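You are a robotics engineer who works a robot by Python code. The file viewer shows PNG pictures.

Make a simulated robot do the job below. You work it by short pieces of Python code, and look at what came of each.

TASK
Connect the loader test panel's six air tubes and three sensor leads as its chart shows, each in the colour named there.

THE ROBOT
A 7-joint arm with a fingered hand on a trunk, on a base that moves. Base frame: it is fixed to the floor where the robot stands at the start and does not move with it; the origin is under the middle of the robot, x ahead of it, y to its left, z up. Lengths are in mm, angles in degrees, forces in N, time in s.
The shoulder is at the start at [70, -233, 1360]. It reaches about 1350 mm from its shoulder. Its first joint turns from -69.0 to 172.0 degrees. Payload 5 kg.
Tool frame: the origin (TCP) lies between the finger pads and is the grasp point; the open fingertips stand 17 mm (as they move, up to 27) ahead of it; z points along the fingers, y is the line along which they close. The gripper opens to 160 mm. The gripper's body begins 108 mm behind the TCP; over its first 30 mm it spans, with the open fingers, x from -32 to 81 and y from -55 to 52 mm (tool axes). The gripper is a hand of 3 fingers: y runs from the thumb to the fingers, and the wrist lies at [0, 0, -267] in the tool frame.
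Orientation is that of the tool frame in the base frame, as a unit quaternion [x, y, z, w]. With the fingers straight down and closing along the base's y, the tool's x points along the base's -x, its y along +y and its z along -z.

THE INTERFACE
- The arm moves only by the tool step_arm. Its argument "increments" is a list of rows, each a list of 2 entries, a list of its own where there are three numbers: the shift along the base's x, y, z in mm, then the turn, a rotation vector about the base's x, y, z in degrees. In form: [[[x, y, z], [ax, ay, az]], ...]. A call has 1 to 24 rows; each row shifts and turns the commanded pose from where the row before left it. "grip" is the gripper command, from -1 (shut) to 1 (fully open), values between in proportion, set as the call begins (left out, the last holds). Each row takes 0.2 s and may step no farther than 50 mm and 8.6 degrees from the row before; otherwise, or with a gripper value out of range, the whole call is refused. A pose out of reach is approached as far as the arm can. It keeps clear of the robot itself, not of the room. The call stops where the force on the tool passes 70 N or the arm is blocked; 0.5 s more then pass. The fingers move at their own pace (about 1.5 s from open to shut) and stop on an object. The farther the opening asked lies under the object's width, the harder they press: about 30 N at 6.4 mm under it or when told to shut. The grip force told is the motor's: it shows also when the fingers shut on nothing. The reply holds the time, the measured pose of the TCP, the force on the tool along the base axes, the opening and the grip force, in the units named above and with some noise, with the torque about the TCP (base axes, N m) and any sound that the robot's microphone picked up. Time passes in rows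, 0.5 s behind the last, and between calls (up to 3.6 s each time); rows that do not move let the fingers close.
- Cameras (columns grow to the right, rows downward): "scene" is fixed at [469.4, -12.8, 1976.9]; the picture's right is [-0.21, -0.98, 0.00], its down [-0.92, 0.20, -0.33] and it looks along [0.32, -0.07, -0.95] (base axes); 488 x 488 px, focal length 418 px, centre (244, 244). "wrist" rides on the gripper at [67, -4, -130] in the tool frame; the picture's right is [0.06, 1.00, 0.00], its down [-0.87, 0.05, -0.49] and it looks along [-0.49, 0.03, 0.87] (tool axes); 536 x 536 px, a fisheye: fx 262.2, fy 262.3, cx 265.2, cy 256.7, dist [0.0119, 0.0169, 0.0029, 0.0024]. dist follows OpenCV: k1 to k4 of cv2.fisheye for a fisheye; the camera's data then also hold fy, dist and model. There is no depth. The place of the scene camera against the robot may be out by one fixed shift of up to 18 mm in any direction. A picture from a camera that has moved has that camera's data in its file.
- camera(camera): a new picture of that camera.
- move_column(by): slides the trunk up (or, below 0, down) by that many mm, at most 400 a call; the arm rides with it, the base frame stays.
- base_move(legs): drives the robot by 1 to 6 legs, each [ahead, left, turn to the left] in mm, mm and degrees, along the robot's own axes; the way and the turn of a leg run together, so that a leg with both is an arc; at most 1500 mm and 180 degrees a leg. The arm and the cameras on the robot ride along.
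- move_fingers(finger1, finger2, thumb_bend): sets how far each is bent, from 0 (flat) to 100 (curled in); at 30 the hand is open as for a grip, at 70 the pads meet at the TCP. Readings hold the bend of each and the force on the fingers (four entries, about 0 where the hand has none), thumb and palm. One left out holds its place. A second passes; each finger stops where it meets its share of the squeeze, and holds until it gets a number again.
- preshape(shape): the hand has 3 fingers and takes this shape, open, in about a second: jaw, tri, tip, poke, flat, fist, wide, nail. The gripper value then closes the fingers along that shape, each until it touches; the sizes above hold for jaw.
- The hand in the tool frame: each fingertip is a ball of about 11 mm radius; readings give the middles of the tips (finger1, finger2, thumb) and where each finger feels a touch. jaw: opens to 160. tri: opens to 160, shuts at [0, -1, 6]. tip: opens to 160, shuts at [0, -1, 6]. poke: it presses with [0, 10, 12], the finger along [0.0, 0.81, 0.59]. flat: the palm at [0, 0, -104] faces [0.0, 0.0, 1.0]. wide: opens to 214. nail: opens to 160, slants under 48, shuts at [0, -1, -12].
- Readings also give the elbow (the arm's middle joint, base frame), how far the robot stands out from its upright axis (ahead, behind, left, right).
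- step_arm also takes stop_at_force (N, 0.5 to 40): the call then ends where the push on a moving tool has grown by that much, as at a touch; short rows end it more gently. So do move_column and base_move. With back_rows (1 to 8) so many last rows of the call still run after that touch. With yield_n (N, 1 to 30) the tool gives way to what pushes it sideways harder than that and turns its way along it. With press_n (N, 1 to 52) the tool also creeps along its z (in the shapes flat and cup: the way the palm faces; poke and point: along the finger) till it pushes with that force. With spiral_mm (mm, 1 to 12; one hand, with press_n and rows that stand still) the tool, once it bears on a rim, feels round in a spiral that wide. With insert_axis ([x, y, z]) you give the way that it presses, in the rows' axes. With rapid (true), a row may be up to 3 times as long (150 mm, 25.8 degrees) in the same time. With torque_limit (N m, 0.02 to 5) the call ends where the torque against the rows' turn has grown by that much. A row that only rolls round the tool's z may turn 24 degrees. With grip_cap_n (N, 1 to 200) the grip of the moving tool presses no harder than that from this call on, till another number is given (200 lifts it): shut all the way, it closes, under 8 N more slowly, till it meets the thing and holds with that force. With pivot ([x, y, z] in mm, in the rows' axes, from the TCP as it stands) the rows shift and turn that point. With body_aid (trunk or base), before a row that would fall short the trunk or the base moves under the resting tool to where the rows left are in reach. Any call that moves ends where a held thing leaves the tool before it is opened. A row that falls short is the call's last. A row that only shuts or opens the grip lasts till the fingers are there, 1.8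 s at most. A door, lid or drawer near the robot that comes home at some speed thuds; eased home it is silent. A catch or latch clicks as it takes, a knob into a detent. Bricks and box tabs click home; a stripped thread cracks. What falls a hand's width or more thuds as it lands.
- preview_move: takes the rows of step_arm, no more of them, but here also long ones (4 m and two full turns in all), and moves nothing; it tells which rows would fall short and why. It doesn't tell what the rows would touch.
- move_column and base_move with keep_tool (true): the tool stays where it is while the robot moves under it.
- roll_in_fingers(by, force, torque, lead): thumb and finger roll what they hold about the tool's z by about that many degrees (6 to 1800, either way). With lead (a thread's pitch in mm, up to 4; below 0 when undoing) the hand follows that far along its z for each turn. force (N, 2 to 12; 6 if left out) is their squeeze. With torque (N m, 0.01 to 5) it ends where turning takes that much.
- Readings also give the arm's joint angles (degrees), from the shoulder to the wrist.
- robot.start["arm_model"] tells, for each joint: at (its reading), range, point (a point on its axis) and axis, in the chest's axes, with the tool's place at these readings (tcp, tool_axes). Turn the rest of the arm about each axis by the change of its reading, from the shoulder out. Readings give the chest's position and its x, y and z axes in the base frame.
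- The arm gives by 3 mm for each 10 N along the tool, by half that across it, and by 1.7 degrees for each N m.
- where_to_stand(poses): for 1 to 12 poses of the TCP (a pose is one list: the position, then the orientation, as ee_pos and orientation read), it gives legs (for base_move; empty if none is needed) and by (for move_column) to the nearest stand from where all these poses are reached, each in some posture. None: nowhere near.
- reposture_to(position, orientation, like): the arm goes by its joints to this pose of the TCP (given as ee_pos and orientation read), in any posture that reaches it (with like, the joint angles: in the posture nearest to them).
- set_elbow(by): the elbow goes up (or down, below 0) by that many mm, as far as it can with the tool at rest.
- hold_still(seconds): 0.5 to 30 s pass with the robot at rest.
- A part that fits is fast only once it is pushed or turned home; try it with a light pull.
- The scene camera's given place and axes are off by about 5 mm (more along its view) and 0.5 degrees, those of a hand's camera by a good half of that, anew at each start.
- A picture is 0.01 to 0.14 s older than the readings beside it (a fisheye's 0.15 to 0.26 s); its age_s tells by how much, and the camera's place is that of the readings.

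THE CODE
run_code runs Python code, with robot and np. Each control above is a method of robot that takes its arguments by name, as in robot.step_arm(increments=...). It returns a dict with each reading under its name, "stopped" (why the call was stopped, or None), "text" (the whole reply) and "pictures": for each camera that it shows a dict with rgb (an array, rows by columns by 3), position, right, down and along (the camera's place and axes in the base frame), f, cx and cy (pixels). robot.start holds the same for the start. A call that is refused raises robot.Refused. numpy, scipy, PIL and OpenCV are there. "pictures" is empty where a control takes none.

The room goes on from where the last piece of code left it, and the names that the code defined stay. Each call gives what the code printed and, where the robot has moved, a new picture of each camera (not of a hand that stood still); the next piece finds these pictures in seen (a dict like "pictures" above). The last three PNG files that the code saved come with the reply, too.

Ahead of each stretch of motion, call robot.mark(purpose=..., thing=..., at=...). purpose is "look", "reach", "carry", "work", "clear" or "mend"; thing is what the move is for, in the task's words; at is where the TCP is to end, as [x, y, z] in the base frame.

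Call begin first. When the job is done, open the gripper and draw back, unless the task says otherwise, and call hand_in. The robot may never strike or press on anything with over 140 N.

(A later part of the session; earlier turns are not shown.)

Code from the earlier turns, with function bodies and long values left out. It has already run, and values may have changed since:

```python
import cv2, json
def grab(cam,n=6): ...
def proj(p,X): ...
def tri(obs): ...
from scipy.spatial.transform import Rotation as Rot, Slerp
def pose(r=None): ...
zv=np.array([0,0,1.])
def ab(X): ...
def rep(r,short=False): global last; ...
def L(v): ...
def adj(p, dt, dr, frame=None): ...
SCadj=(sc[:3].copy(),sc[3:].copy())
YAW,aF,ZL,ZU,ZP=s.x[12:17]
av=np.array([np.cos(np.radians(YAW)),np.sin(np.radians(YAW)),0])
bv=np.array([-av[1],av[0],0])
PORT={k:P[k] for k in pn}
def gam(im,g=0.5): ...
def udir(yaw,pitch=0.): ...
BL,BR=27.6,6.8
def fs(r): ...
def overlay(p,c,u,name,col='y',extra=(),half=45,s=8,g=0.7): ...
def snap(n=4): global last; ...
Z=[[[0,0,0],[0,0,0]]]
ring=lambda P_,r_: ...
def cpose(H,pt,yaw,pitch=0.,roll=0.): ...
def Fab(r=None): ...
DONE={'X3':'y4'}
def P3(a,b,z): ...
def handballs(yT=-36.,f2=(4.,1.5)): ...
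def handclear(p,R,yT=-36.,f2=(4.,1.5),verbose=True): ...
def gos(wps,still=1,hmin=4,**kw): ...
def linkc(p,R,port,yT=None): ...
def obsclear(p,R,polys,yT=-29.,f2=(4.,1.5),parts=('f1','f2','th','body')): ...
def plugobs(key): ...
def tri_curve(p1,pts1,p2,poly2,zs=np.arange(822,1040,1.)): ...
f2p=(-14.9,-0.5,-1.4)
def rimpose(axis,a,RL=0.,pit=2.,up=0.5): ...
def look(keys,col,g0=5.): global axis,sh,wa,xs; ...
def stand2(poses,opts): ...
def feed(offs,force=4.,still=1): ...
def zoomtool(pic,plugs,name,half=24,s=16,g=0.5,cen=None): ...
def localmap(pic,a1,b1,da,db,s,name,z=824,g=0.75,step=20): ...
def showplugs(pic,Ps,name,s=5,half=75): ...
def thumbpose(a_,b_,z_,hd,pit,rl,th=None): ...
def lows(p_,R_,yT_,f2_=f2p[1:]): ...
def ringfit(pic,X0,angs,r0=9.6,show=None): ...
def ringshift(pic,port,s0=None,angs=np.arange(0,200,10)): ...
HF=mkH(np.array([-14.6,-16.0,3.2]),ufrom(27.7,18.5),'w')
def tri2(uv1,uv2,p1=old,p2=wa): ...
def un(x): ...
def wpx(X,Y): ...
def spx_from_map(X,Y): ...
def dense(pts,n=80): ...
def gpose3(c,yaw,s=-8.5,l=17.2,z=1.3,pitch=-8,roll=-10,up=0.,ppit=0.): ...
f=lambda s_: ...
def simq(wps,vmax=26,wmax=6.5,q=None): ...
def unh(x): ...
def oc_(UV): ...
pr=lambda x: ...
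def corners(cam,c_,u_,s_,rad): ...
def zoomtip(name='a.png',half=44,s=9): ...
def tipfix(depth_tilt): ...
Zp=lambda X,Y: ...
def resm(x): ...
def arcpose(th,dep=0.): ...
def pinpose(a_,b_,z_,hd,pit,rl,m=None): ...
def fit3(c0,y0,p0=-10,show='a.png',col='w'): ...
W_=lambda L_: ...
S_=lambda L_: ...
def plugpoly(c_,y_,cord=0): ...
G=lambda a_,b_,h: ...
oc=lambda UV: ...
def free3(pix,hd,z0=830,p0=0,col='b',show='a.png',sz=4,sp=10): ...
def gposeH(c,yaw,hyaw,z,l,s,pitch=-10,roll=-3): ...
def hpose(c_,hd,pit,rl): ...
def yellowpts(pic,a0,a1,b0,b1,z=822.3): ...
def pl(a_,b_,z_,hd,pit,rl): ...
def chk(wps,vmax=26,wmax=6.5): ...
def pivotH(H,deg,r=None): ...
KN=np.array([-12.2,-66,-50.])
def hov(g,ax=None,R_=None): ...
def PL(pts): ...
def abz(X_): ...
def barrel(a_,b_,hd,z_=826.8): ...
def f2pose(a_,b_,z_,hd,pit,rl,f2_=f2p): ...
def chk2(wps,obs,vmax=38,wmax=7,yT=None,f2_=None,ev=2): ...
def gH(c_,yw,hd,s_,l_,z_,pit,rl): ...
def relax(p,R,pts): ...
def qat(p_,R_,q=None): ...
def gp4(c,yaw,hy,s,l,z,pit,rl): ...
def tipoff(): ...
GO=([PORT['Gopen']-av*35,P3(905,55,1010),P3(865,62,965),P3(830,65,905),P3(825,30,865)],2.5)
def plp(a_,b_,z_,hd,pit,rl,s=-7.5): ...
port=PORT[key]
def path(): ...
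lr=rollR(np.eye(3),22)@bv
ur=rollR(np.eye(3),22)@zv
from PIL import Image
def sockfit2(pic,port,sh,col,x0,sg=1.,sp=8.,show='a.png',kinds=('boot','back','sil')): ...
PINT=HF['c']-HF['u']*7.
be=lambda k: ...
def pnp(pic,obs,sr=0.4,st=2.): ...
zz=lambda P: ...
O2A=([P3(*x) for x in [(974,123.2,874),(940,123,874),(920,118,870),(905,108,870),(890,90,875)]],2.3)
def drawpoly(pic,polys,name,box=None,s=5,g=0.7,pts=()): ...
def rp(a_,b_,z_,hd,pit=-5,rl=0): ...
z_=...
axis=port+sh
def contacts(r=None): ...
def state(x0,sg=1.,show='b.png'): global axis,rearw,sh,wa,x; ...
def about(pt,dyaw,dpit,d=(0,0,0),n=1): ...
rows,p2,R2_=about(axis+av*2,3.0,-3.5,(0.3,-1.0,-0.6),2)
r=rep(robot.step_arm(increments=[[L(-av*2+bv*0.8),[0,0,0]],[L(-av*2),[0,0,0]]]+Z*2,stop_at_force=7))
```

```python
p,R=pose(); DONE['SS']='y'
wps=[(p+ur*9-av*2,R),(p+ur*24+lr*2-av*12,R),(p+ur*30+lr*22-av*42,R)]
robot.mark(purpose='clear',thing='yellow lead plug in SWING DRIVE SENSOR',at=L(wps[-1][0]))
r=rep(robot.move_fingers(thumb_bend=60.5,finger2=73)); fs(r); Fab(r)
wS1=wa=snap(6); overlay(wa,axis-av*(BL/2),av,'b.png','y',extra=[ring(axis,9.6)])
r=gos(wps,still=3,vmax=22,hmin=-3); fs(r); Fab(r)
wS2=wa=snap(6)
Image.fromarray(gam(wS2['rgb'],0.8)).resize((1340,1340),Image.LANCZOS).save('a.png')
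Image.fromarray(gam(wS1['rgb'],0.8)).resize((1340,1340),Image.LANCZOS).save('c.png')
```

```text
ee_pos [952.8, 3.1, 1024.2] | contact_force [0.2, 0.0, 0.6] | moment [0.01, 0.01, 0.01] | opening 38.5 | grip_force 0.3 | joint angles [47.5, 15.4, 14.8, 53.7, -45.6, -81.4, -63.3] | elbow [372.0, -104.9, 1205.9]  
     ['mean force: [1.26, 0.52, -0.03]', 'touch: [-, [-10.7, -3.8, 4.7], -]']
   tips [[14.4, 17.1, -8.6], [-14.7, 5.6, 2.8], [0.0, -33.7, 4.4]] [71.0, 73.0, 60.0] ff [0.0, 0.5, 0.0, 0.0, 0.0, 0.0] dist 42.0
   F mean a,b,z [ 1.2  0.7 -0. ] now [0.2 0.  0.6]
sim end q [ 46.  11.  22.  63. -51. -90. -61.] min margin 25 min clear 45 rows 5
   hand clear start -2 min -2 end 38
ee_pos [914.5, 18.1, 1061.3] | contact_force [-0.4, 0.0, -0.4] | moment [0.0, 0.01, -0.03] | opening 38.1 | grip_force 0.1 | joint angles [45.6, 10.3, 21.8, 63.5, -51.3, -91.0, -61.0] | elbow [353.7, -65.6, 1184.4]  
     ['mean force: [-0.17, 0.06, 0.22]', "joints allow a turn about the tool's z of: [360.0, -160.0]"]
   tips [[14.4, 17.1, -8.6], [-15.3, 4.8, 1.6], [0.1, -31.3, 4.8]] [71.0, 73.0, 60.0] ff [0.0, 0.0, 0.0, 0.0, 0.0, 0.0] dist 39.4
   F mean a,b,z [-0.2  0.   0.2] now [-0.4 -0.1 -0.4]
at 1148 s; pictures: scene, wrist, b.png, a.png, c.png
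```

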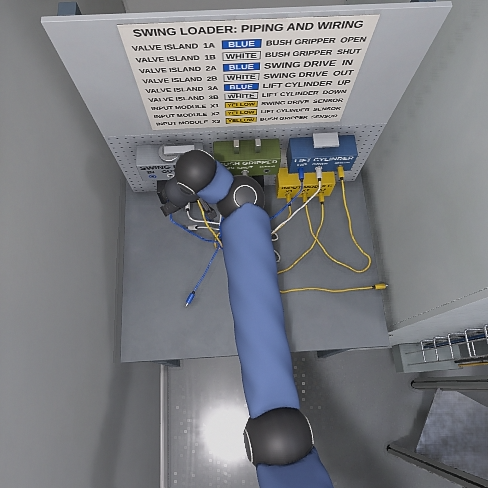

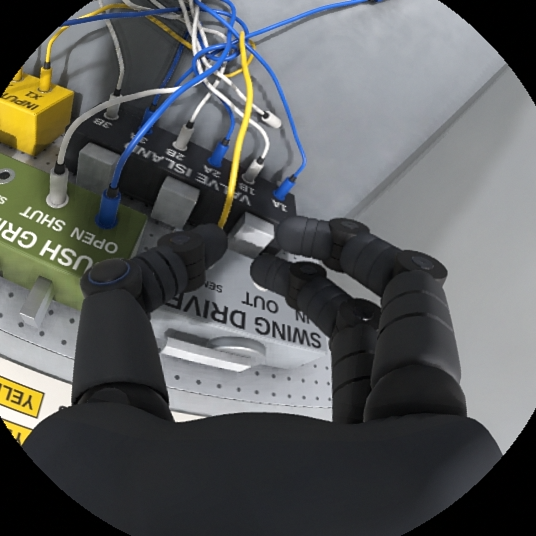

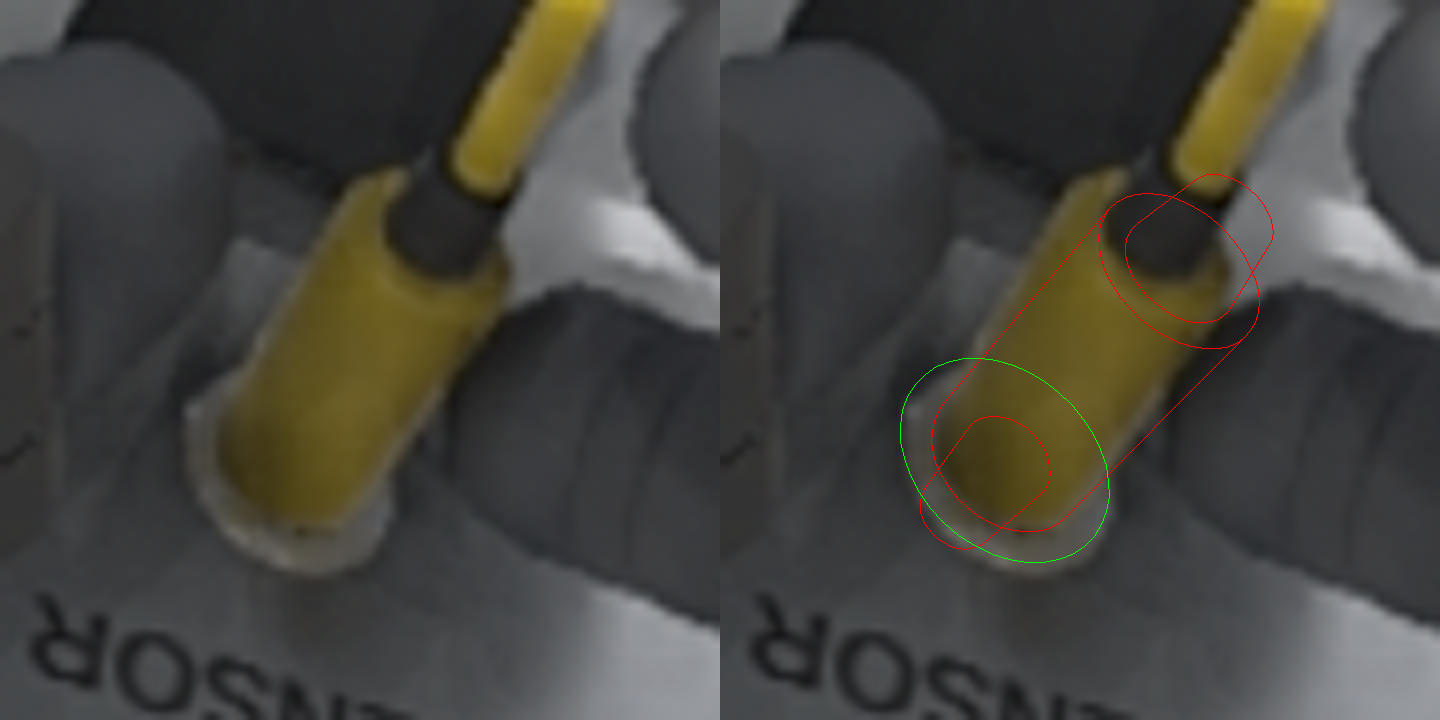

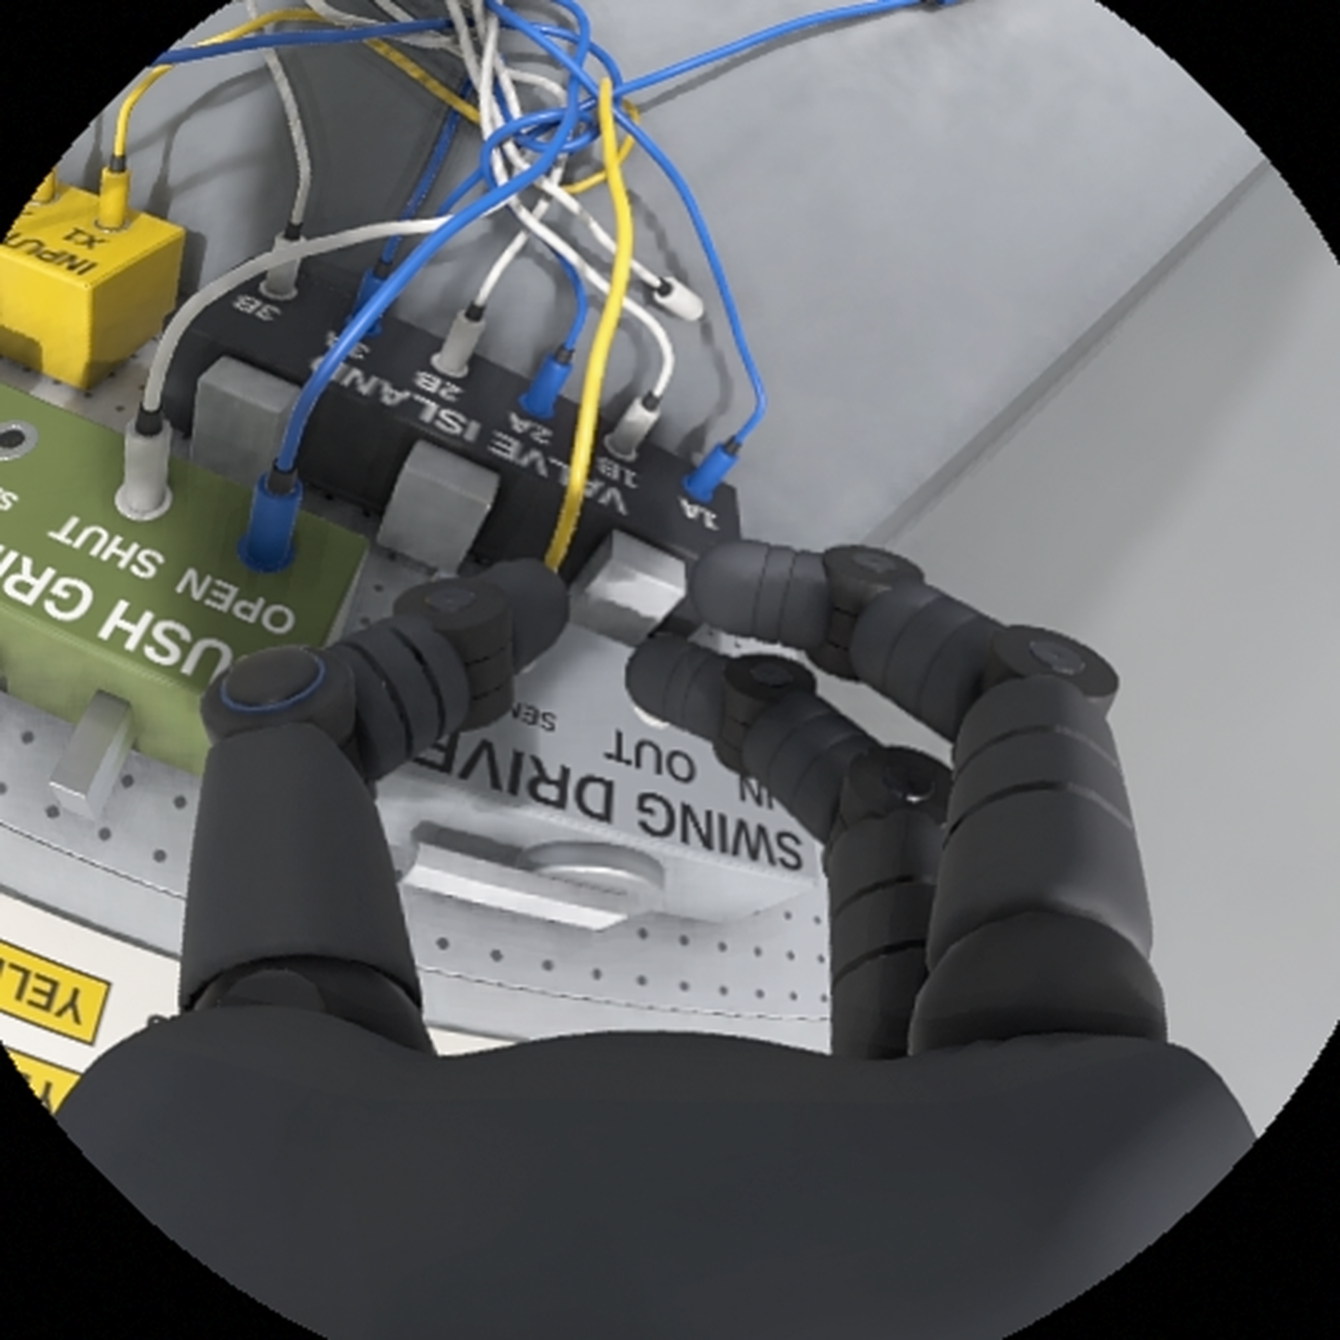

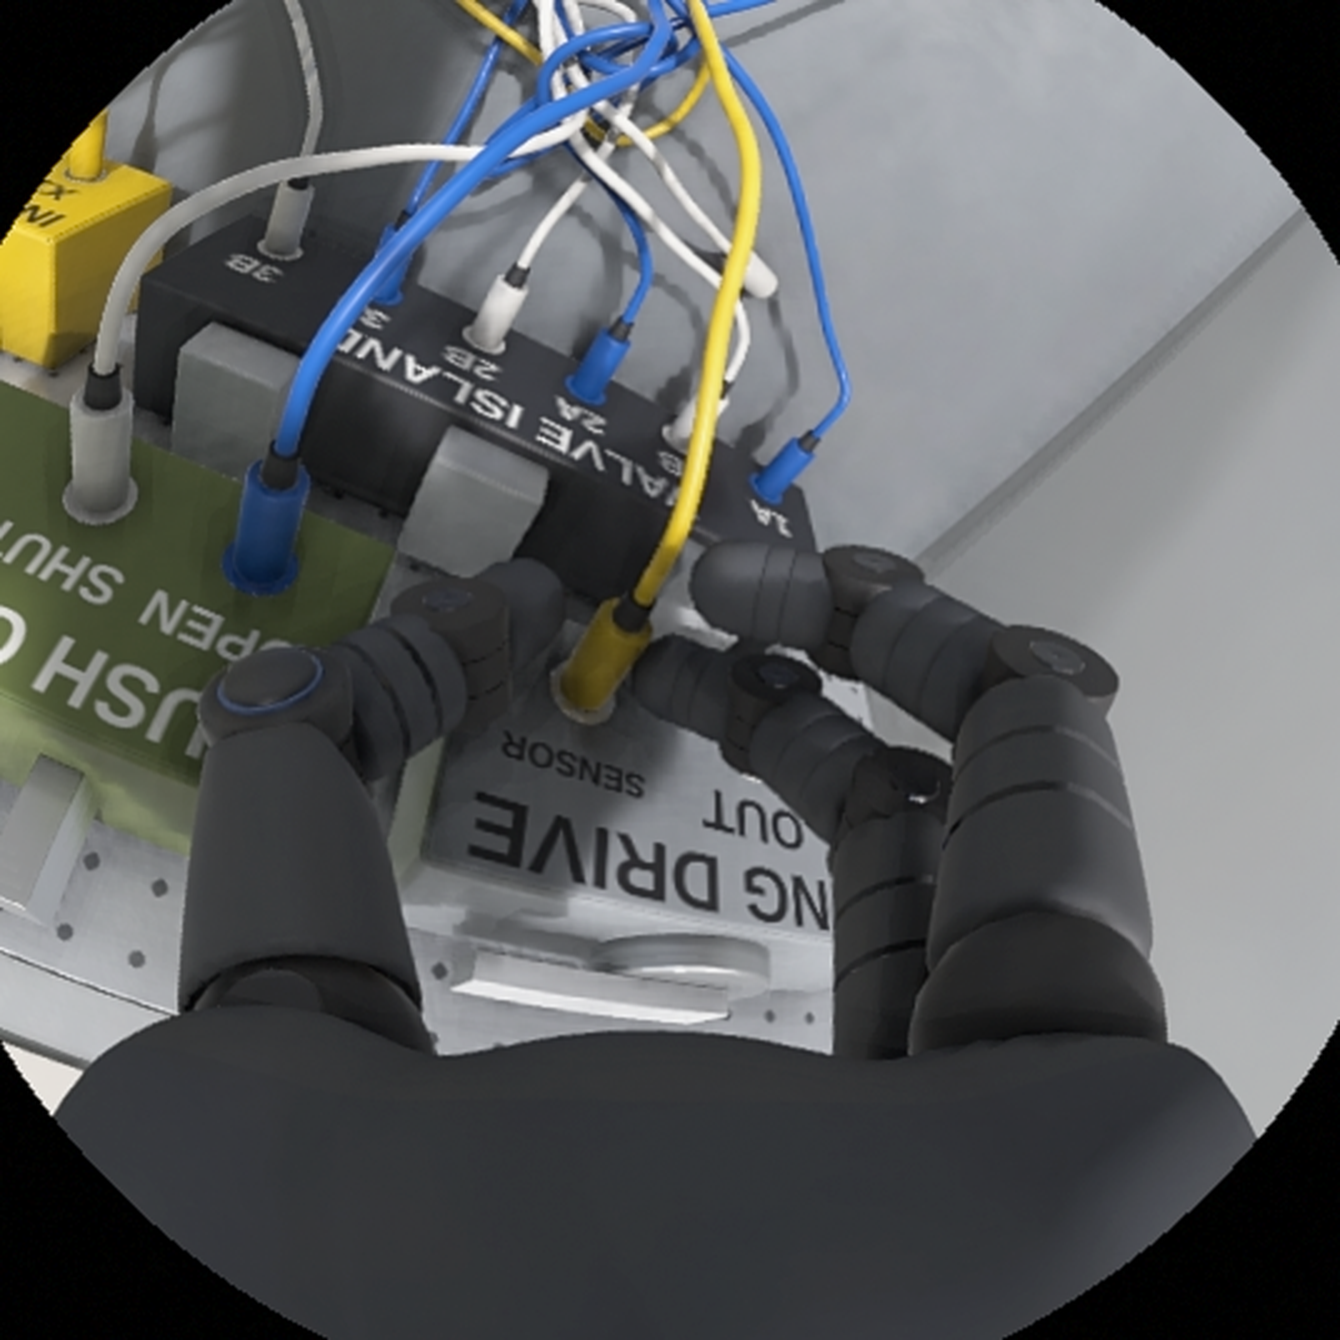

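```python
ptsA=zz([(645,595),(665,555),(685,505),(702,440),(715,360),(735,270),(750,190),(745,130),(725,80),(700,20)])
polyB=zz([(540,590),(555,562),(570,520),(583,460),(595,380),(612,310),(626,250),(622,200),(610,150),(604,100),(606,80)])
YS=tri_curve(wS1,ptsA,wS2,polyB)
sc=adj(grab('scene',6),*SCadj)
Image.fromarray(sc['rgb'][180:270,150:270]).resize((1440,1080),Image.LANCZOS).save('b.png')
```

```text
(np.float64(257.7), np.float64(237.7)) [ 942.  139. 1016.] res 0.0
(np.float64(265.7), np.float64(221.7)) [ 931.  138. 1013.] res 0.0
(np.float64(273.7), np.float64(201.7)) [ 918.  134. 1011.] res 0.0
(np.float64(280.5), np.float64(175.7)) [ 905.  130. 1005.] res 0.1
(np.float64(285.7), np.float64(143.7)) [892. 124. 996.] res 0.1
(np.float64(293.7), np.float64(107.7)) [876. 119. 983.] res 0.0
(np.float64(299.7), np.float64(75.7)) [861. 114. 968.] res 0.0
(np.float64(297.7), np.float64(51.7)) [850. 106. 960.] res 0.0
(np.float64(289.7), np.float64(31.700000000000003)) [843.  97. 944.] res 0.1
(np.float64(279.7), np.float64(7.699999999999999)) [831.  83. 909.] res 0.1
at 1148 s; pictures: b.png
```

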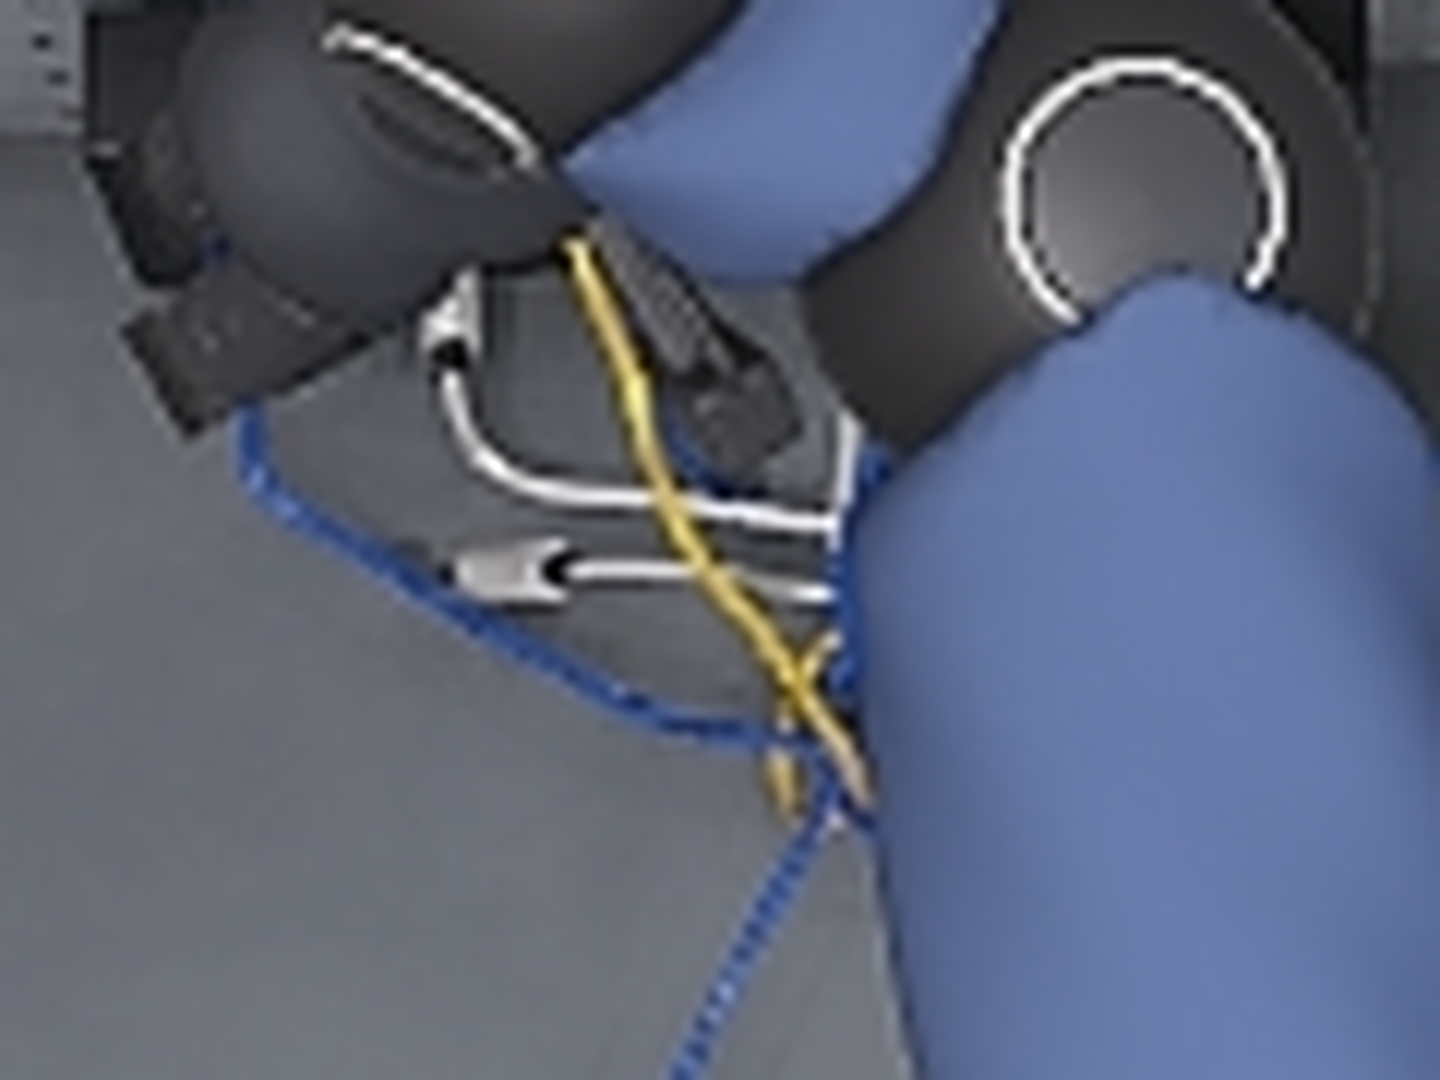

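```python
wS2p=pnp(wS2,[(be('1B'),z_(655,398)),(be('2A'),z_(566,349)),(be('2B'),z_(479,303)),(be('3B'),z_(295,226)),(be('1A'),z_(737,439)),(be('Gopen'),z_(284,472)),(be('Gshut'),z_(151,410)),(be('X1'),z_(119,157)),(PORT['GS'],z_(12,438))]) if False else None
zq=lambda u,v:(np.array([u,v])+.5)/2.5-.5
wS2p=pnp(wS2,[(be('1B'),zq(655,398)),(be('2A'),zq(566,349)),(be('2B'),zq(479,303)),(be('3B'),zq(295,226)),(be('1A'),zq(737,439)),(be('Gopen'),zq(284,472)),(be('Gshut'),zq(151,410)),(be('X1'),zq(119,157)),(PORT['GS'],zq(12,438))])
S=lambda P:np.array(P,float)/12+[150,180]-0.46
print('scene check',proj(sc,be('1B')),S([(452,368)]))
print('1B'); T1B=tri_curve(wS2p,zz([(661,385),(668,360),(664,335),(648,312),(620,292),(590,270),(555,243),(525,215)]),sc,S([(452,368),(456,410),(480,455),(520,485),(570,498),(680,503),(760,515),(835,523),(900,535)]))
print('w4'); TW4=tri_curve(wS2p,zz([(655,280),(635,263),(610,241),(585,217),(560,195)]),sc,S([(560,570),(620,568),(700,575),(760,585),(830,595),(900,610)]))
print('1A'); T1A=tri_curve(wS2p,zz([(760,410),(755,380),(738,335),(718,265),(695,205),(672,168),(645,135)]),sc,S([(247,410),(250,470),(290,508),(350,545),(430,595),(520,650),(600,695),(670,725),(760,735),(830,745)]))
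Xb,e_=tri([(wS2p,*zq(663,287)),(sc,*S([(552,567)])[0])]); print('boot',abz(Xb),e_)
wa=wS2p; c4,yw4,pt4=free3(zq(682,301),82,835,-28,'w','a.png',sz=2,sp=8)
```

```text
pnp [-1.71 -2.13  2.45  0.18  0.03 -0.28] res [[0.4, -0.9], [1.3, 0.2], [-0.4, 0.6], [0.2, -0.6], [-0.6, 0.7], [-0.0, -1.8], [-1.3, 0.2], [-0.1, -0.0], [0.4, 0.2]]
scene check [186.88 210.63] [[187.21 210.21]]
1B
(np.float64(264.1), np.float64(153.7)) [932. 170. 876.] res 0.0
(np.float64(266.9), np.float64(143.7)) [919. 165. 878.] res 0.0
(np.float64(265.3), np.float64(133.7)) [907. 155. 884.] res 0.0
(np.float64(258.9), np.float64(124.5)) [897. 141. 895.] res 0.0
(np.float64(247.7), np.float64(116.5)) [895. 126. 897.] res 0.0
(np.float64(235.7), np.float64(107.7)) [893. 111. 896.] res 0.0
(np.float64(221.7), np.float64(96.9)) [891.  93. 891.] res 0.0
(np.float64(209.7), np.float64(85.7)) [881.  78. 911.] res 0.0
w4
(np.float64(261.7), np.float64(111.7)) [894. 142. 858.] res 0.0
(np.float64(253.7), np.float64(104.9)) [888. 128. 871.] res 0.0
(np.float64(243.7), np.float64(96.1)) [883. 113. 879.] res 0.0
(np.float64(233.7), np.float64(86.5)) [877.  98. 884.] res 0.0
(np.float64(223.7), np.float64(77.7)) [873.  85. 887.] res 0.0
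1A
(np.float64(303.7), np.float64(163.7)) [918. 218. 874.] res 0.0
(np.float64(301.7), np.float64(151.7)) [907. 208. 870.] res 0.0
(np.float64(294.9), np.float64(133.7)) [893. 187. 868.] res 0.0
(np.float64(286.9), np.float64(105.7)) [867. 157. 880.] res 0.0
(np.float64(277.7), np.float64(81.7)) [849. 133. 888.] res 0.0
(np.float64(268.5), np.float64(66.9)) [840. 116. 892.] res 0.0
(np.float64(257.7), np.float64(53.7)) [834. 100. 904.] res 0.0
boot [899.  149.5 845.8] [0.9382786149021692, 0.9382786149019628]
   fit a,b,z 902.8 160.7 834.6 heading 72.5 pitch -38.6 {'boot': 17, 'front': 17, 'back': 6, 'sil': 26} rms 0.23 sd [0.6 0.4 1.9 0.8 0.8] f2 [-137.3   -9.2  184.1] th [-158.8  -26.2  155.8] yaw off -69.7
at 1148 s; pictures: a.png
```

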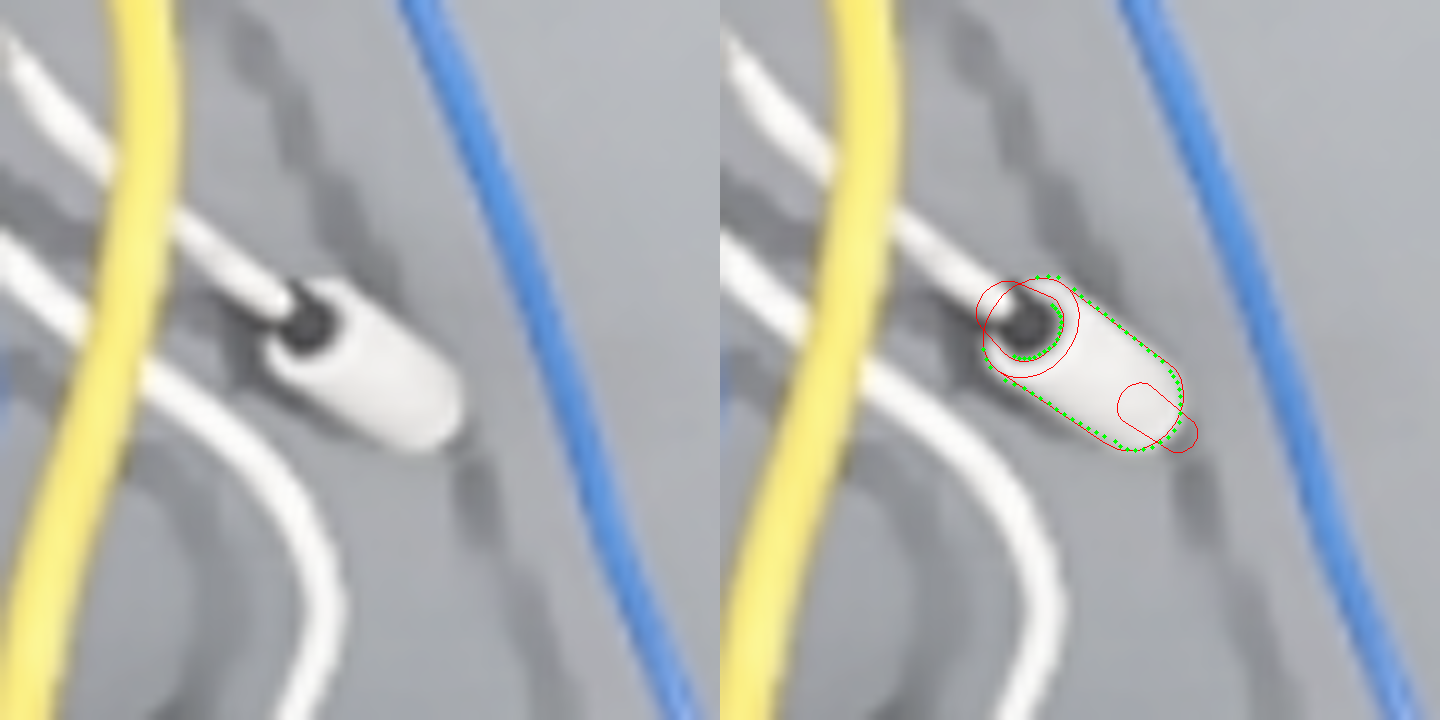

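```python
O1B=([P3(*x) for x in [(940,171.3,874),(931,170,874),(920,165,875),(909,154,878),(904,141,881),(900,127,884),(894,112,890),(885,90,893),(870,70,895)]],2.3)
O1A=([P3(*x) for x in [(940,219.3,874),(920,218,873),(908,208,868),(893,187,865),(867,158,870),(849,135,875),(838,116,878),(830,98,882),(824,78,884)]],2.3)
OSS=([P3(*x) for x in [(940,139,1021),(918,134,1014),(905,130,1008),(892,124,999),(876,119,986),(861,114,971),(850,106,960),(843,97,944),(831,83,912),(822,70,875)]],2.3)
OW4=([P3(*x) for x in [(899,149,845),(894,140,855),(888,126,868),(883,112,877),(877,98,884),(872,85,889)]],2.3)
RIG=[plugobs('1B')[0],plugobs('1B')[1],plugobs('1A')[0],plugobs('2A')[0],plugobs('SS')[0]]
c4=P3(902.5,160.7,835.5); u4=udir(YAW+75,-35); pin4=c4-u4*7
print(abz(pin4))
res=[]
for hd in (55,65,75,85):
  for pit in (-30,-20,-10,0):
    for rl in (-35,-25,-15,-5):
        Rg=cpose(HF,pin4,YAW+hd,pit,rl)[1]; pg=pin4-Rg@(PINT-HF['F'][:,2]*1.0)
        lo=lows(pg,Rg,-31); rg=obsclear(pg,Rg,RIG,-31,f2p[1:]); fl=obsclear(pg,Rg,[O1B,O1A,OSS,GO],-31,f2p[1:]); hc=handclear(pg,Rg,-31,f2p[1:],False)
        dot=(Rg@HF['F'][:,1])@u4
        if min(lo.values())>1 and min(rg)>3 and hc>3: print(hd,pit,rl,'dot %.2f'%dot,'low',min(lo.values()),'rig',min(rg),'hc',hc,'1B,1A,SS,GO',fl,qat(pg,Rg)[0].round())
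```

```text
[901.  155.2 839.5]
55 -30 -35 dot 0.29 low 3.1 rig 4.7 hc 39.2 1B,1A,SS,GO [-9.5, 14.9, 23.8, 66.2] [ 54.  22. -63.  40. -37. -69. -95.]
55 -20 -35 dot 0.39 low 1.6 rig 10.0 hc 44.9 1B,1A,SS,GO [-11.2, 16.3, 19.5, 52.5] [ 52.  28. -64.  50. -31. -66. -90.]
55 -20 -25 dot 0.37 low 4.3 rig 5.6 hc 35.5 1B,1A,SS,GO [-11.2, 15.9, 4.4, 43.9] [ 50.  25. -51.  46. -37. -65. -93.]
55 -20 -15 dot 0.34 low 6.3 rig 3.1 hc 26.0 1B,1A,SS,GO [-6.6, 10.0, -10.5, 33.5] [ 50.  22. -38.  40. -42. -65. -97.]
55 -20 -5 dot 0.30 low 7.7 rig 3.1 hc 17.4 1B,1A,SS,GO [0.2, 3.9, -23.4, 22.1] [  52.   19.  -25.   31.  -42.  -67. -104.]
55 -10 -15 dot 0.38 low 4.1 rig 10.5 hc 32.6 1B,1A,SS,GO [-5.3, 12.6, -10.2, 19.0] [ 45.  27. -37.  50. -38. -60. -94.]
55 -10 -5 dot 0.32 low 8.6 rig 10.6 hc 23.5 1B,1A,SS,GO [1.2, 6.2, -15.5, 5.8] [ 45.  23. -23.  44. -43. -61. -99.]
55 0 -5 dot 0.33 low 1.5 rig 11.1 hc 29.9 1B,1A,SS,GO [0.9, 9.0, -8.0, -6.9] [ 39.  26. -21.  53. -39. -54. -98.]
65 -30 -35 dot 0.17 low 3.1 rig 7.9 hc 42.5 1B,1A,SS,GO [-7.1, 11.4, 12.0, 53.4] [  53.   28.  -67.   49.  -34.  -64. -100.]
65 -20 -35 dot 0.27 low 1.6 rig 11.3 hc 43.1 1B,1A,SS,GO [-9.5, 14.2, 6.3, 37.4] [ 50.  32. -67.  56. -26. -60. -98.]
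65 -20 -25 dot 0.24 low 4.3 rig 5.6 hc 38.5 1B,1A,SS,GO [-11.3, 15.8, -7.7, 30.6] [  48.   29.  -52.   51.  -35.  -60. -101.]
65 -10 -15 dot 0.25 low 4.1 rig 7.7 hc 32.7 1B,1A,SS,GO [-7.1, 12.2, -14.6, 4.7] [  43.   28.  -35.   53.  -37.  -56. -104.]
65 -10 -5 dot 0.18 low 8.6 rig 6.2 hc 22.5 1B,1A,SS,GO [-1.0, 4.8, -5.0, -5.6] [  44.   24.  -20.   45.  -44.  -59. -110.]
65 0 -5 dot 0.19 low 1.5 rig 11.8 hc 27.2 1B,1A,SS,GO [1.2, 7.7, 2.3, -23.1] [  38.   25.  -16.   52.  -41.  -51. -110.]
75 -30 -35 dot 0.05 low 3.1 rig 10.7 hc 41.9 1B,1A,SS,GO [-4.3, 5.4, -0.3, 40.4] [  52.   32.  -69.   55.  -29.  -59. -108.]
75 -30 -25 dot 0.04 low 4.3 rig 3.9 hc 39.3 1B,1A,SS,GO [-8.2, 0.5, -9.6, 38.0] [  50.   28.  -55.   49.  -38.  -61. -111.]
75 -20 -35 dot 0.15 low 1.6 rig 12.3 hc 42.2 1B,1A,SS,GO [-7.5, 9.9, -6.5, 22.3] [  48.   36.  -67.   60.  -21.  -54. -108.]
75 -20 -25 dot 0.11 low 4.3 rig 6.6 hc 41.7 1B,1A,SS,GO [-11.1, 4.2, -18.0, 17.6] [  46.   32.  -51.   56.  -33.  -55. -110.]
75 -10 -15 dot 0.11 low 4.1 rig 5.6 hc 33.5 1B,1A,SS,GO [-9.1, 0.4, -5.2, -8.2] [  40.   29.  -30.   54.  -37.  -52. -116.]
75 0 -5 dot 0.05 low 1.5 rig 8.3 hc 25.4 1B,1A,SS,GO [-0.7, -5.0, -3.9, -13.6] [  39.   25.  -12.   49.  -45.  -48. -121.]
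85 -30 -35 dot -0.06 low 3.1 rig 13.0 hc 42.1 1B,1A,SS,GO [-1.4, -6.9, -12.4, 26.4] [  50.   36.  -70.   60.  -24.  -53. -118.]
85 -30 -25 dot -0.09 low 4.3 rig 7.7 hc 41.4 1B,1A,SS,GO [-5.6, -8.8, -20.0, 25.4] [  49.   31.  -55.   54.  -35.  -56. -120.]
85 -20 -35 dot 0.03 low 1.6 rig 13.4 hc 42.3 1B,1A,SS,GO [-5.3, -1.2, -14.3, 7.5] [  46.   38.  -65.   63.  -18.  -47. -119.]
85 -20 -25 dot -0.02 low 4.3 rig 8.5 hc 41.3 1B,1A,SS,GO [-9.4, -8.2, -14.5, 5.8] [  44.   34.  -49.   58.  -31.  -50. -121.]
85 -10 -15 dot -0.03 low 4.1 rig 4.4 hc 35.1 1B,1A,SS,GO [-11.0, -11.4, -1.6, -13.9] [  39.   29.  -27.   54.  -39.  -48. -127.]
85 0 -5 dot -0.09 low 1.5 rig 4.3 hc 24.6 1B,1A,SS,GO [-3.3, -10.7, -16.9, -0.0] [  41.   25.  -10.   45.  -49.  -45. -131.]
at 1148 s; pictures: none, as the robot has not moved
```

```python
def hp(a_,b_,z_,hd,pit,rl):
    R_=cpose(HF,pin4,YAW+hd,pit,rl)[1]; return P3(a_,b_,z_)-R_@PINT,R_
Rg=cpose(HF,pin4,YAW+69,-30,-34)[1]; Fg=Rg@HF['F']; pg=pin4-Rg@(PINT-HF['F'][:,2]*1.0)
ph=pg+Fg[:,2]*40+Fg[:,1]*10
print('hover pinch',abz(ph+Rg@PINT).round())
OB=[O1B,O1A,OSS,GO,RIG[0],RIG[2],RIG[4],OW4]
wps=[hp(878,205,1045,12,-3,12),hp(850,215,985,42,-14,-8),hp(855,200,920,62,-25,-24),(ph,Rg)]
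chk2(wps+[(pg+Fg[:,2]*17+Fg[:,1]*10,Rg),(pg+Fg[:,2]*10+Fg[:,1]*2,Rg),(pg,Rg)],OB,vmax=32,ev=1,f2_=f2p[1:])
```

```text
hover pinch [877. 180. 864.]
0 [ 903.  154. 1060.] q [ 46.  11.  21.  62. -51. -90. -61.] hc 37.5 [151.4, 178.7, 25.9, 67.2, 169.6, 186.6, 23.6, 161.4]
1 [ 893.  170. 1057.] q [ 46.  10.  19.  62. -51. -91. -61.] hc 45.6 [149.5, 172.1, 23.7, 79.8, 165.4, 179.7, 27.3, 160.8]
2 [ 873.  199. 1049.] q [ 46.  10.  15.  62. -52. -93. -62.] hc 60.3 [151.3, 163.3, 43.0, 104.8, 162.0, 167.9, 52.4, 163.1]
3 [ 862.  210. 1040.] q [ 46.  10.  11.  61. -53. -94. -63.] hc 67.3 [149.8, 157.0, 53.1, 115.4, 159.5, 161.8, 63.9, 161.6]
4 [ 854.  210. 1031.] q [ 46.  10.   9.  61. -55. -95. -66.] hc 69.7 [144.2, 150.0, 54.5, 117.9, 154.6, 156.1, 66.2, 156.1]
5 [ 848.  210. 1022.] q [ 46.  11.   7.  60. -57. -95. -68.] hc 72.1 [138.4, 142.6, 56.8, 120.7, 149.3, 150.0, 67.7, 150.5]
6 [ 843.  210. 1012.] q [ 46.  11.   4.  59. -59. -95. -70.] hc 74.2 [132.1, 134.8, 58.7, 124.1, 143.7, 143.3, 69.1, 144.5]
7 [ 838.  210. 1002.] q [ 46.  12.   1.  58. -61. -95. -73.] hc 72.6 [125.2, 126.5, 60.9, 125.1, 137.3, 135.9, 70.4, 138.4]
8 [836. 210. 991.] q [ 46.  13.  -3.  57. -62. -94. -75.] hc 62.7 [117.6, 117.6, 63.1, 126.5, 130.2, 127.6, 72.0, 132.0]
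9 [836. 210. 979.] q [ 47.  15.  -9.  55. -63. -92. -77.] hc 53.2 [109.2, 108.3, 66.3, 128.4, 122.3, 118.3, 74.8, 125.3]
10 [836. 207. 968.] q [ 47.  17. -16.  55. -63. -89. -79.] hc 46.8 [100.3, 97.9, 69.3, 128.7, 113.9, 109.0, 78.2, 117.7]
11 [838. 203. 955.] q [ 47.  19. -23.  56. -62. -86. -81.] hc 43.9 [89.9, 86.2, 71.6, 120.5, 104.0, 99.3, 81.5, 108.3]
12 [840. 198. 941.] q [ 48.  21. -30.  56. -60. -82. -84.] hc 43.9 [77.8, 72.8, 70.2, 110.9, 92.7, 88.9, 85.2, 97.3]
13 [843. 191. 926.] q [ 49.  24. -38.  57. -57. -79. -87.] hc 46.2 [63.8, 57.1, 66.2, 99.5, 80.2, 78.0, 90.7, 84.8]
14 [849. 184. 906.] q [ 50.  26. -47.  57. -52. -74. -91.] hc 51.1 [46.9, 37.4, 64.2, 84.7, 65.0, 65.8, 98.5, 68.8]
15 [861. 174. 881.] q [ 52.  28. -58.  57. -45. -69. -95.] hc 60.6 [24.1, 11.1, 56.0, 70.7, 44.4, 52.0, 107.8, 44.5]
16 [872. 161. 856.] q [ 53.  29. -66.  55. -38. -65. -98.] hc 62.2 [11.9, -4.0, 35.7, 60.9, 32.7, 44.9, 116.9, 20.0]
17 [887. 148. 846.] q [  53.   29.  -68.   52.  -36.  -63. -100.] hc 47.7 [-1.3, 6.0, 15.4, 52.0, 21.2, 35.6, 106.1, 6.7]
18 [893. 142. 840.] q [  54.   29.  -69.   51.  -35.  -61. -100.] hc 41.9 [-6.6, 10.0, 6.1, 47.9, 16.3, 32.2, 103.7, 4.6]
at 1148 s; pictures: none, as the robot has not moved
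```

```python
def sketch(poses,obs,name='a.png',yT=-31,f2_=f2p[1:],lim=((790,985),(50,250),(815,1040)),s=3.2):
    ims=[]
    for pg_,Rg_ in poses:
        row=[]
        for view in ('top','front','side'):
            im=np.full((int(225*s),int(200*s),3),255,np.uint8)
            def T(X):
                q=abz(X)
                if view=='top': return (int((lim[1][1]-q[1])*s),int((lim[0][1]+15-q[0])*s)),q[2]
                if view=='front': return (int((lim[1][1]-q[1])*s),int((lim[2][1]-q[2])*s)),-q[0]
                return (int((q[0]-lim[0][0])*s),int((lim[2][1]-q[2])*s)),-q[1]
            items=[]
            cols={'f1':(200,200,200),'f2':(150,200,150),'th':(220,160,160),'body':(225,225,235)}
            for k,bs in handballs(yT,f2_).items():
                for q_,r_ in bs:
                    if r_>40: continue
                    uv,d=T(pg_+Rg_@q_); items.append((d,uv,r_,cols[k],True))
            for (pts,rad),c in obs:
                pts=np.array(pts)
                for i in range(len(pts)-1):
                    for t in np.linspace(0,1,max(2,int(np.linalg.norm(pts[i+1]-pts[i])))):
                        uv,d=T(pts[i]+t*(pts[i+1]-pts[i])); items.append((d,uv,rad,c,False))
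            for d,uv,r_,c,o in sorted(items,key=lambda i:i[0]):
                if o: cv2.circle(im,uv,int(r_*s),c,2)
                else: cv2.circle(im,uv,max(1,int(r_*s)),c,-1)
            cv2.putText(im,view,(5,15),0,0.5,(0,0,0),1); row.append(im)
        ims.append(np.hstack(row))
    Image.fromarray(np.vstack(ims)).save(name)
W4B=([c4-u4*13.8,c4+u4*13.8],6.8); W4P=([c4+u4*13.8,c4+u4*27.8],3)
OC=[(O1B,(120,120,120)),(O1A,(0,0,255)),(OSS,(230,190,0)),(GO,(0,120,255)),(OW4,(255,0,0)),(W4B,(255,0,0)),(W4P,(255,0,0)),(RIG[0],(120,120,120)),(RIG[2],(0,0,255)),(RIG[3],(0,0,255)),(O2A,(0,0,255))]
def g4(hd,pit,rl):
    R_=cpose(HF,pin4,YAW+hd,pit,rl)[1]; return pin4-R_@(PINT-HF['F'][:,2]*1.0),R_
sketch([g4(60,-20,-24),g4(60,-12,-12)],OC)
```

```text
at 1148 s; pictures: a.png
```

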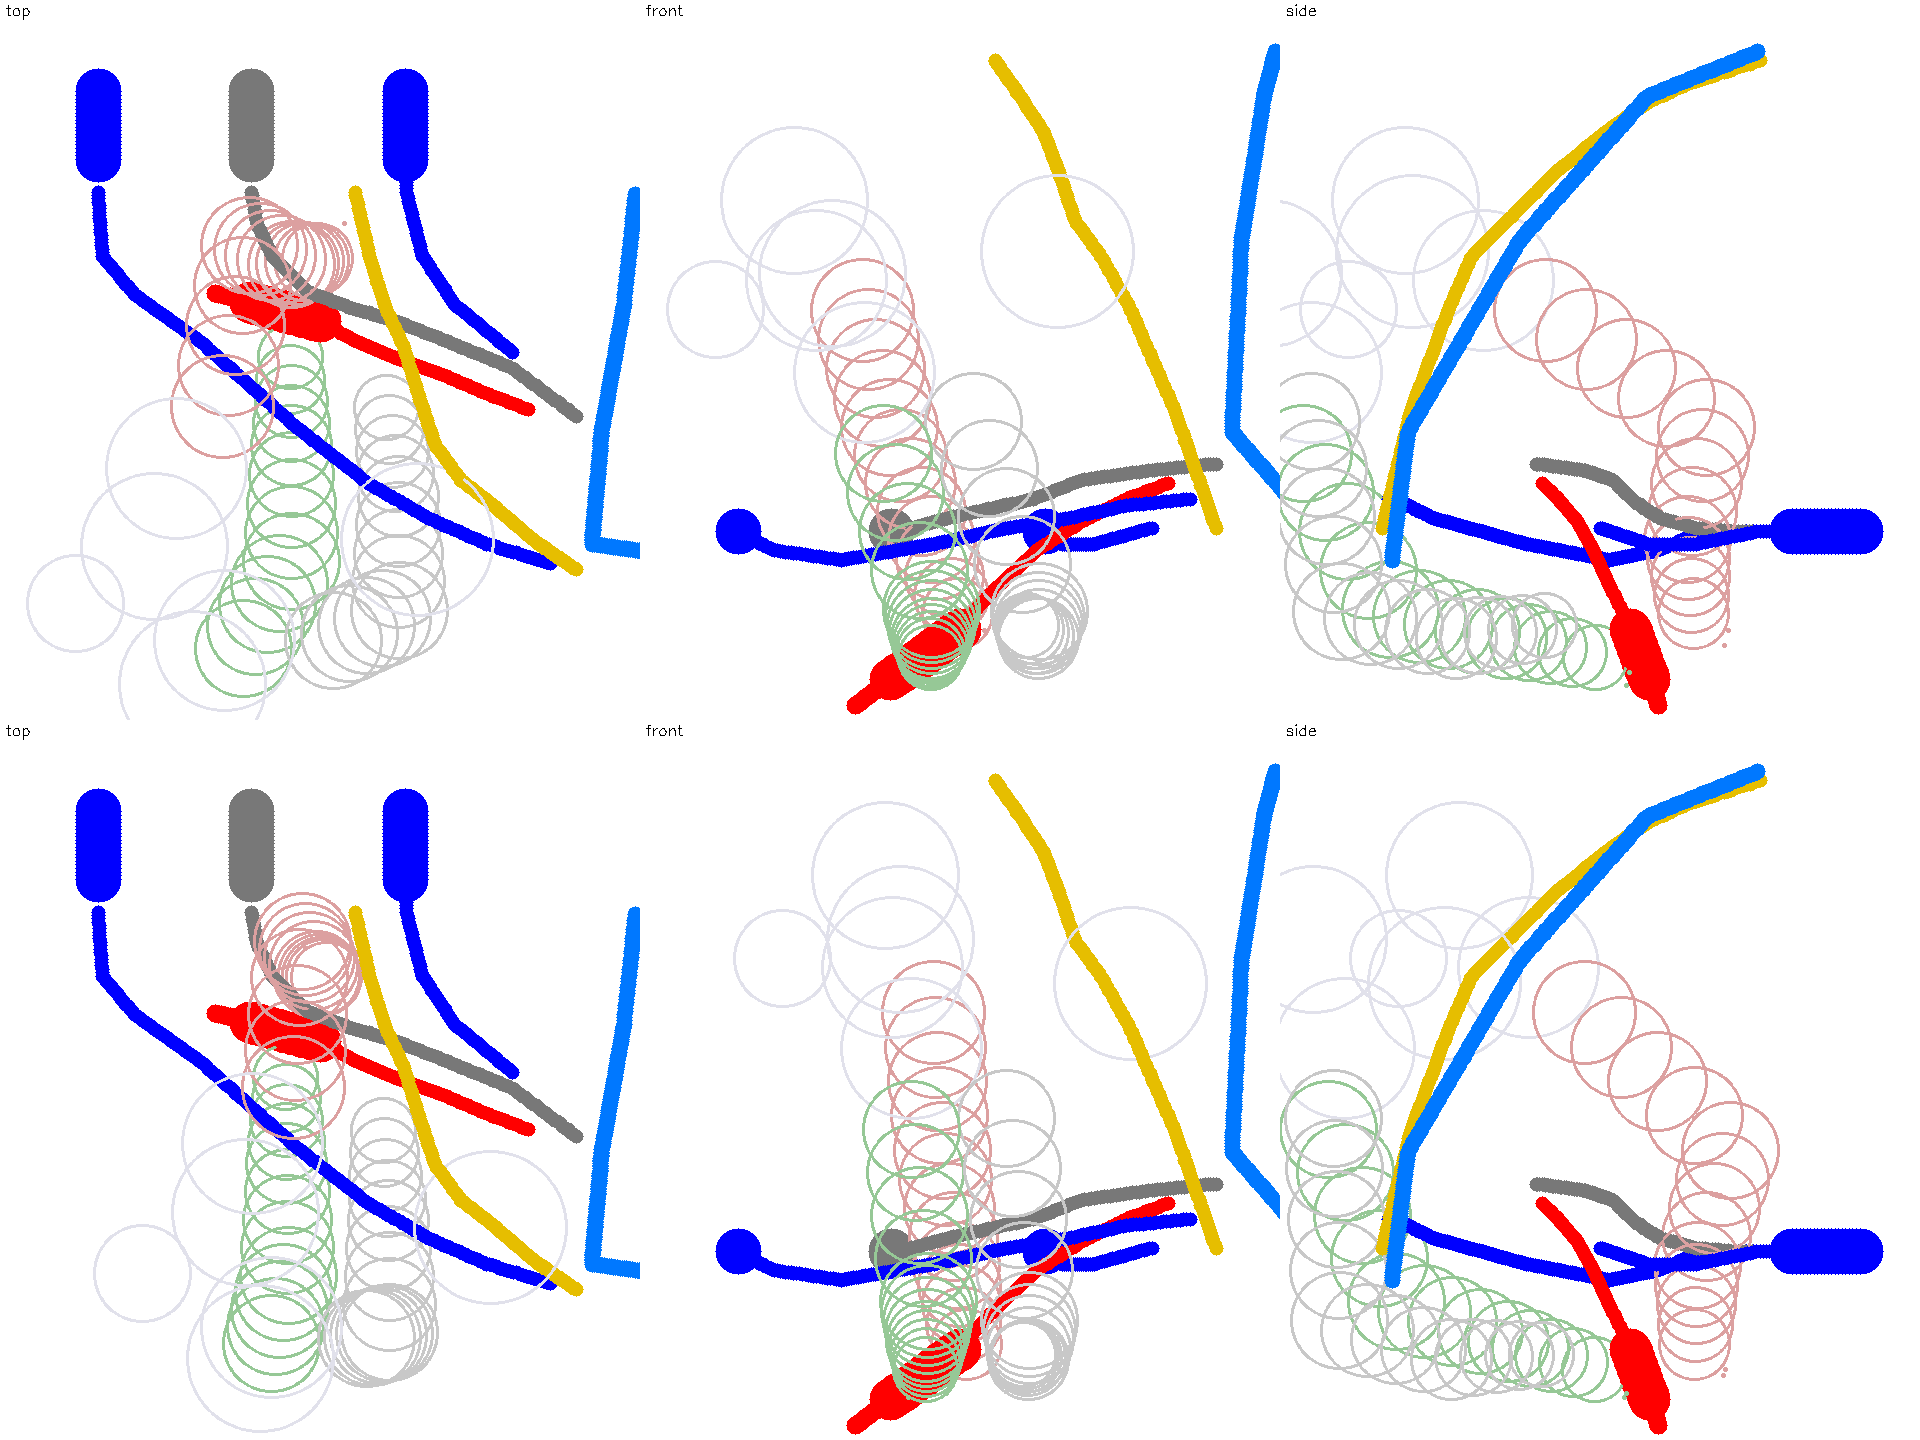

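```python
for cand in [(68,-30,-32),(62,-28,-28)]:
    pg,Rg=g4(*cand)
    print(cand,lows(pg,Rg,-31),obsclear(pg,Rg,RIG,-31,f2p[1:]),obsclear(pg,Rg,[O1B,O1A,OSS,GO],-31,f2p[1:]),handclear(pg,Rg,-31,f2p[1:],False))
    for k in ('f1','f2','th'):
        print('  ',k,[(abz(pg+Rg@q_).round().astype(int).tolist()) for q_,r_ in handballs(-31,f2p[1:])[k][0:13:2]])
pg,Rg=g4(68,-30,-32)
sketch([(pg,Rg),(pg-av*22+zv*14,Rg)],OC)
```

```text
(68, -30, -32) {'f1': 13.4, 'f2': 3.6, 'th': 18.2} [14.6, 6.8, 31.0, 33.3, 100.5] [-7.6, 10.2, 5.3, 48.4] 42.1
   f1 [[878, 126, 849], [865, 121, 848], [852, 116, 846], [834, 113, 850], [816, 110, 854], [808, 125, 880], [800, 140, 907]]
   f2 [[888, 156, 834], [874, 153, 836], [861, 151, 839], [843, 148, 843], [825, 146, 847], [809, 155, 869], [792, 165, 891]]
   th [[919, 156, 849], [917, 162, 860], [914, 168, 870], [915, 179, 886], [916, 189, 902], [889, 192, 918], [863, 195, 935]]
(62, -28, -28) {'f1': 13.5, 'f2': 4.2, 'th': 17.3} [10.8, 3.0, 31.4, 30.5, 97.8] [-10.5, 13.2, 5.7, 50.1] 36.5
   f1 [[875, 129, 849], [861, 126, 847], [847, 123, 846], [829, 122, 850], [811, 121, 855], [806, 136, 883], [801, 150, 911]]
   f2 [[888, 158, 834], [874, 157, 838], [861, 156, 841], [843, 156, 845], [825, 156, 850], [811, 166, 873], [797, 176, 896]]
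   th [[919, 153, 848], [918, 159, 859], [917, 165, 870], [920, 174, 886], [923, 183, 903], [898, 189, 921], [872, 194, 938]]
at 1148 s; pictures: a.png
```

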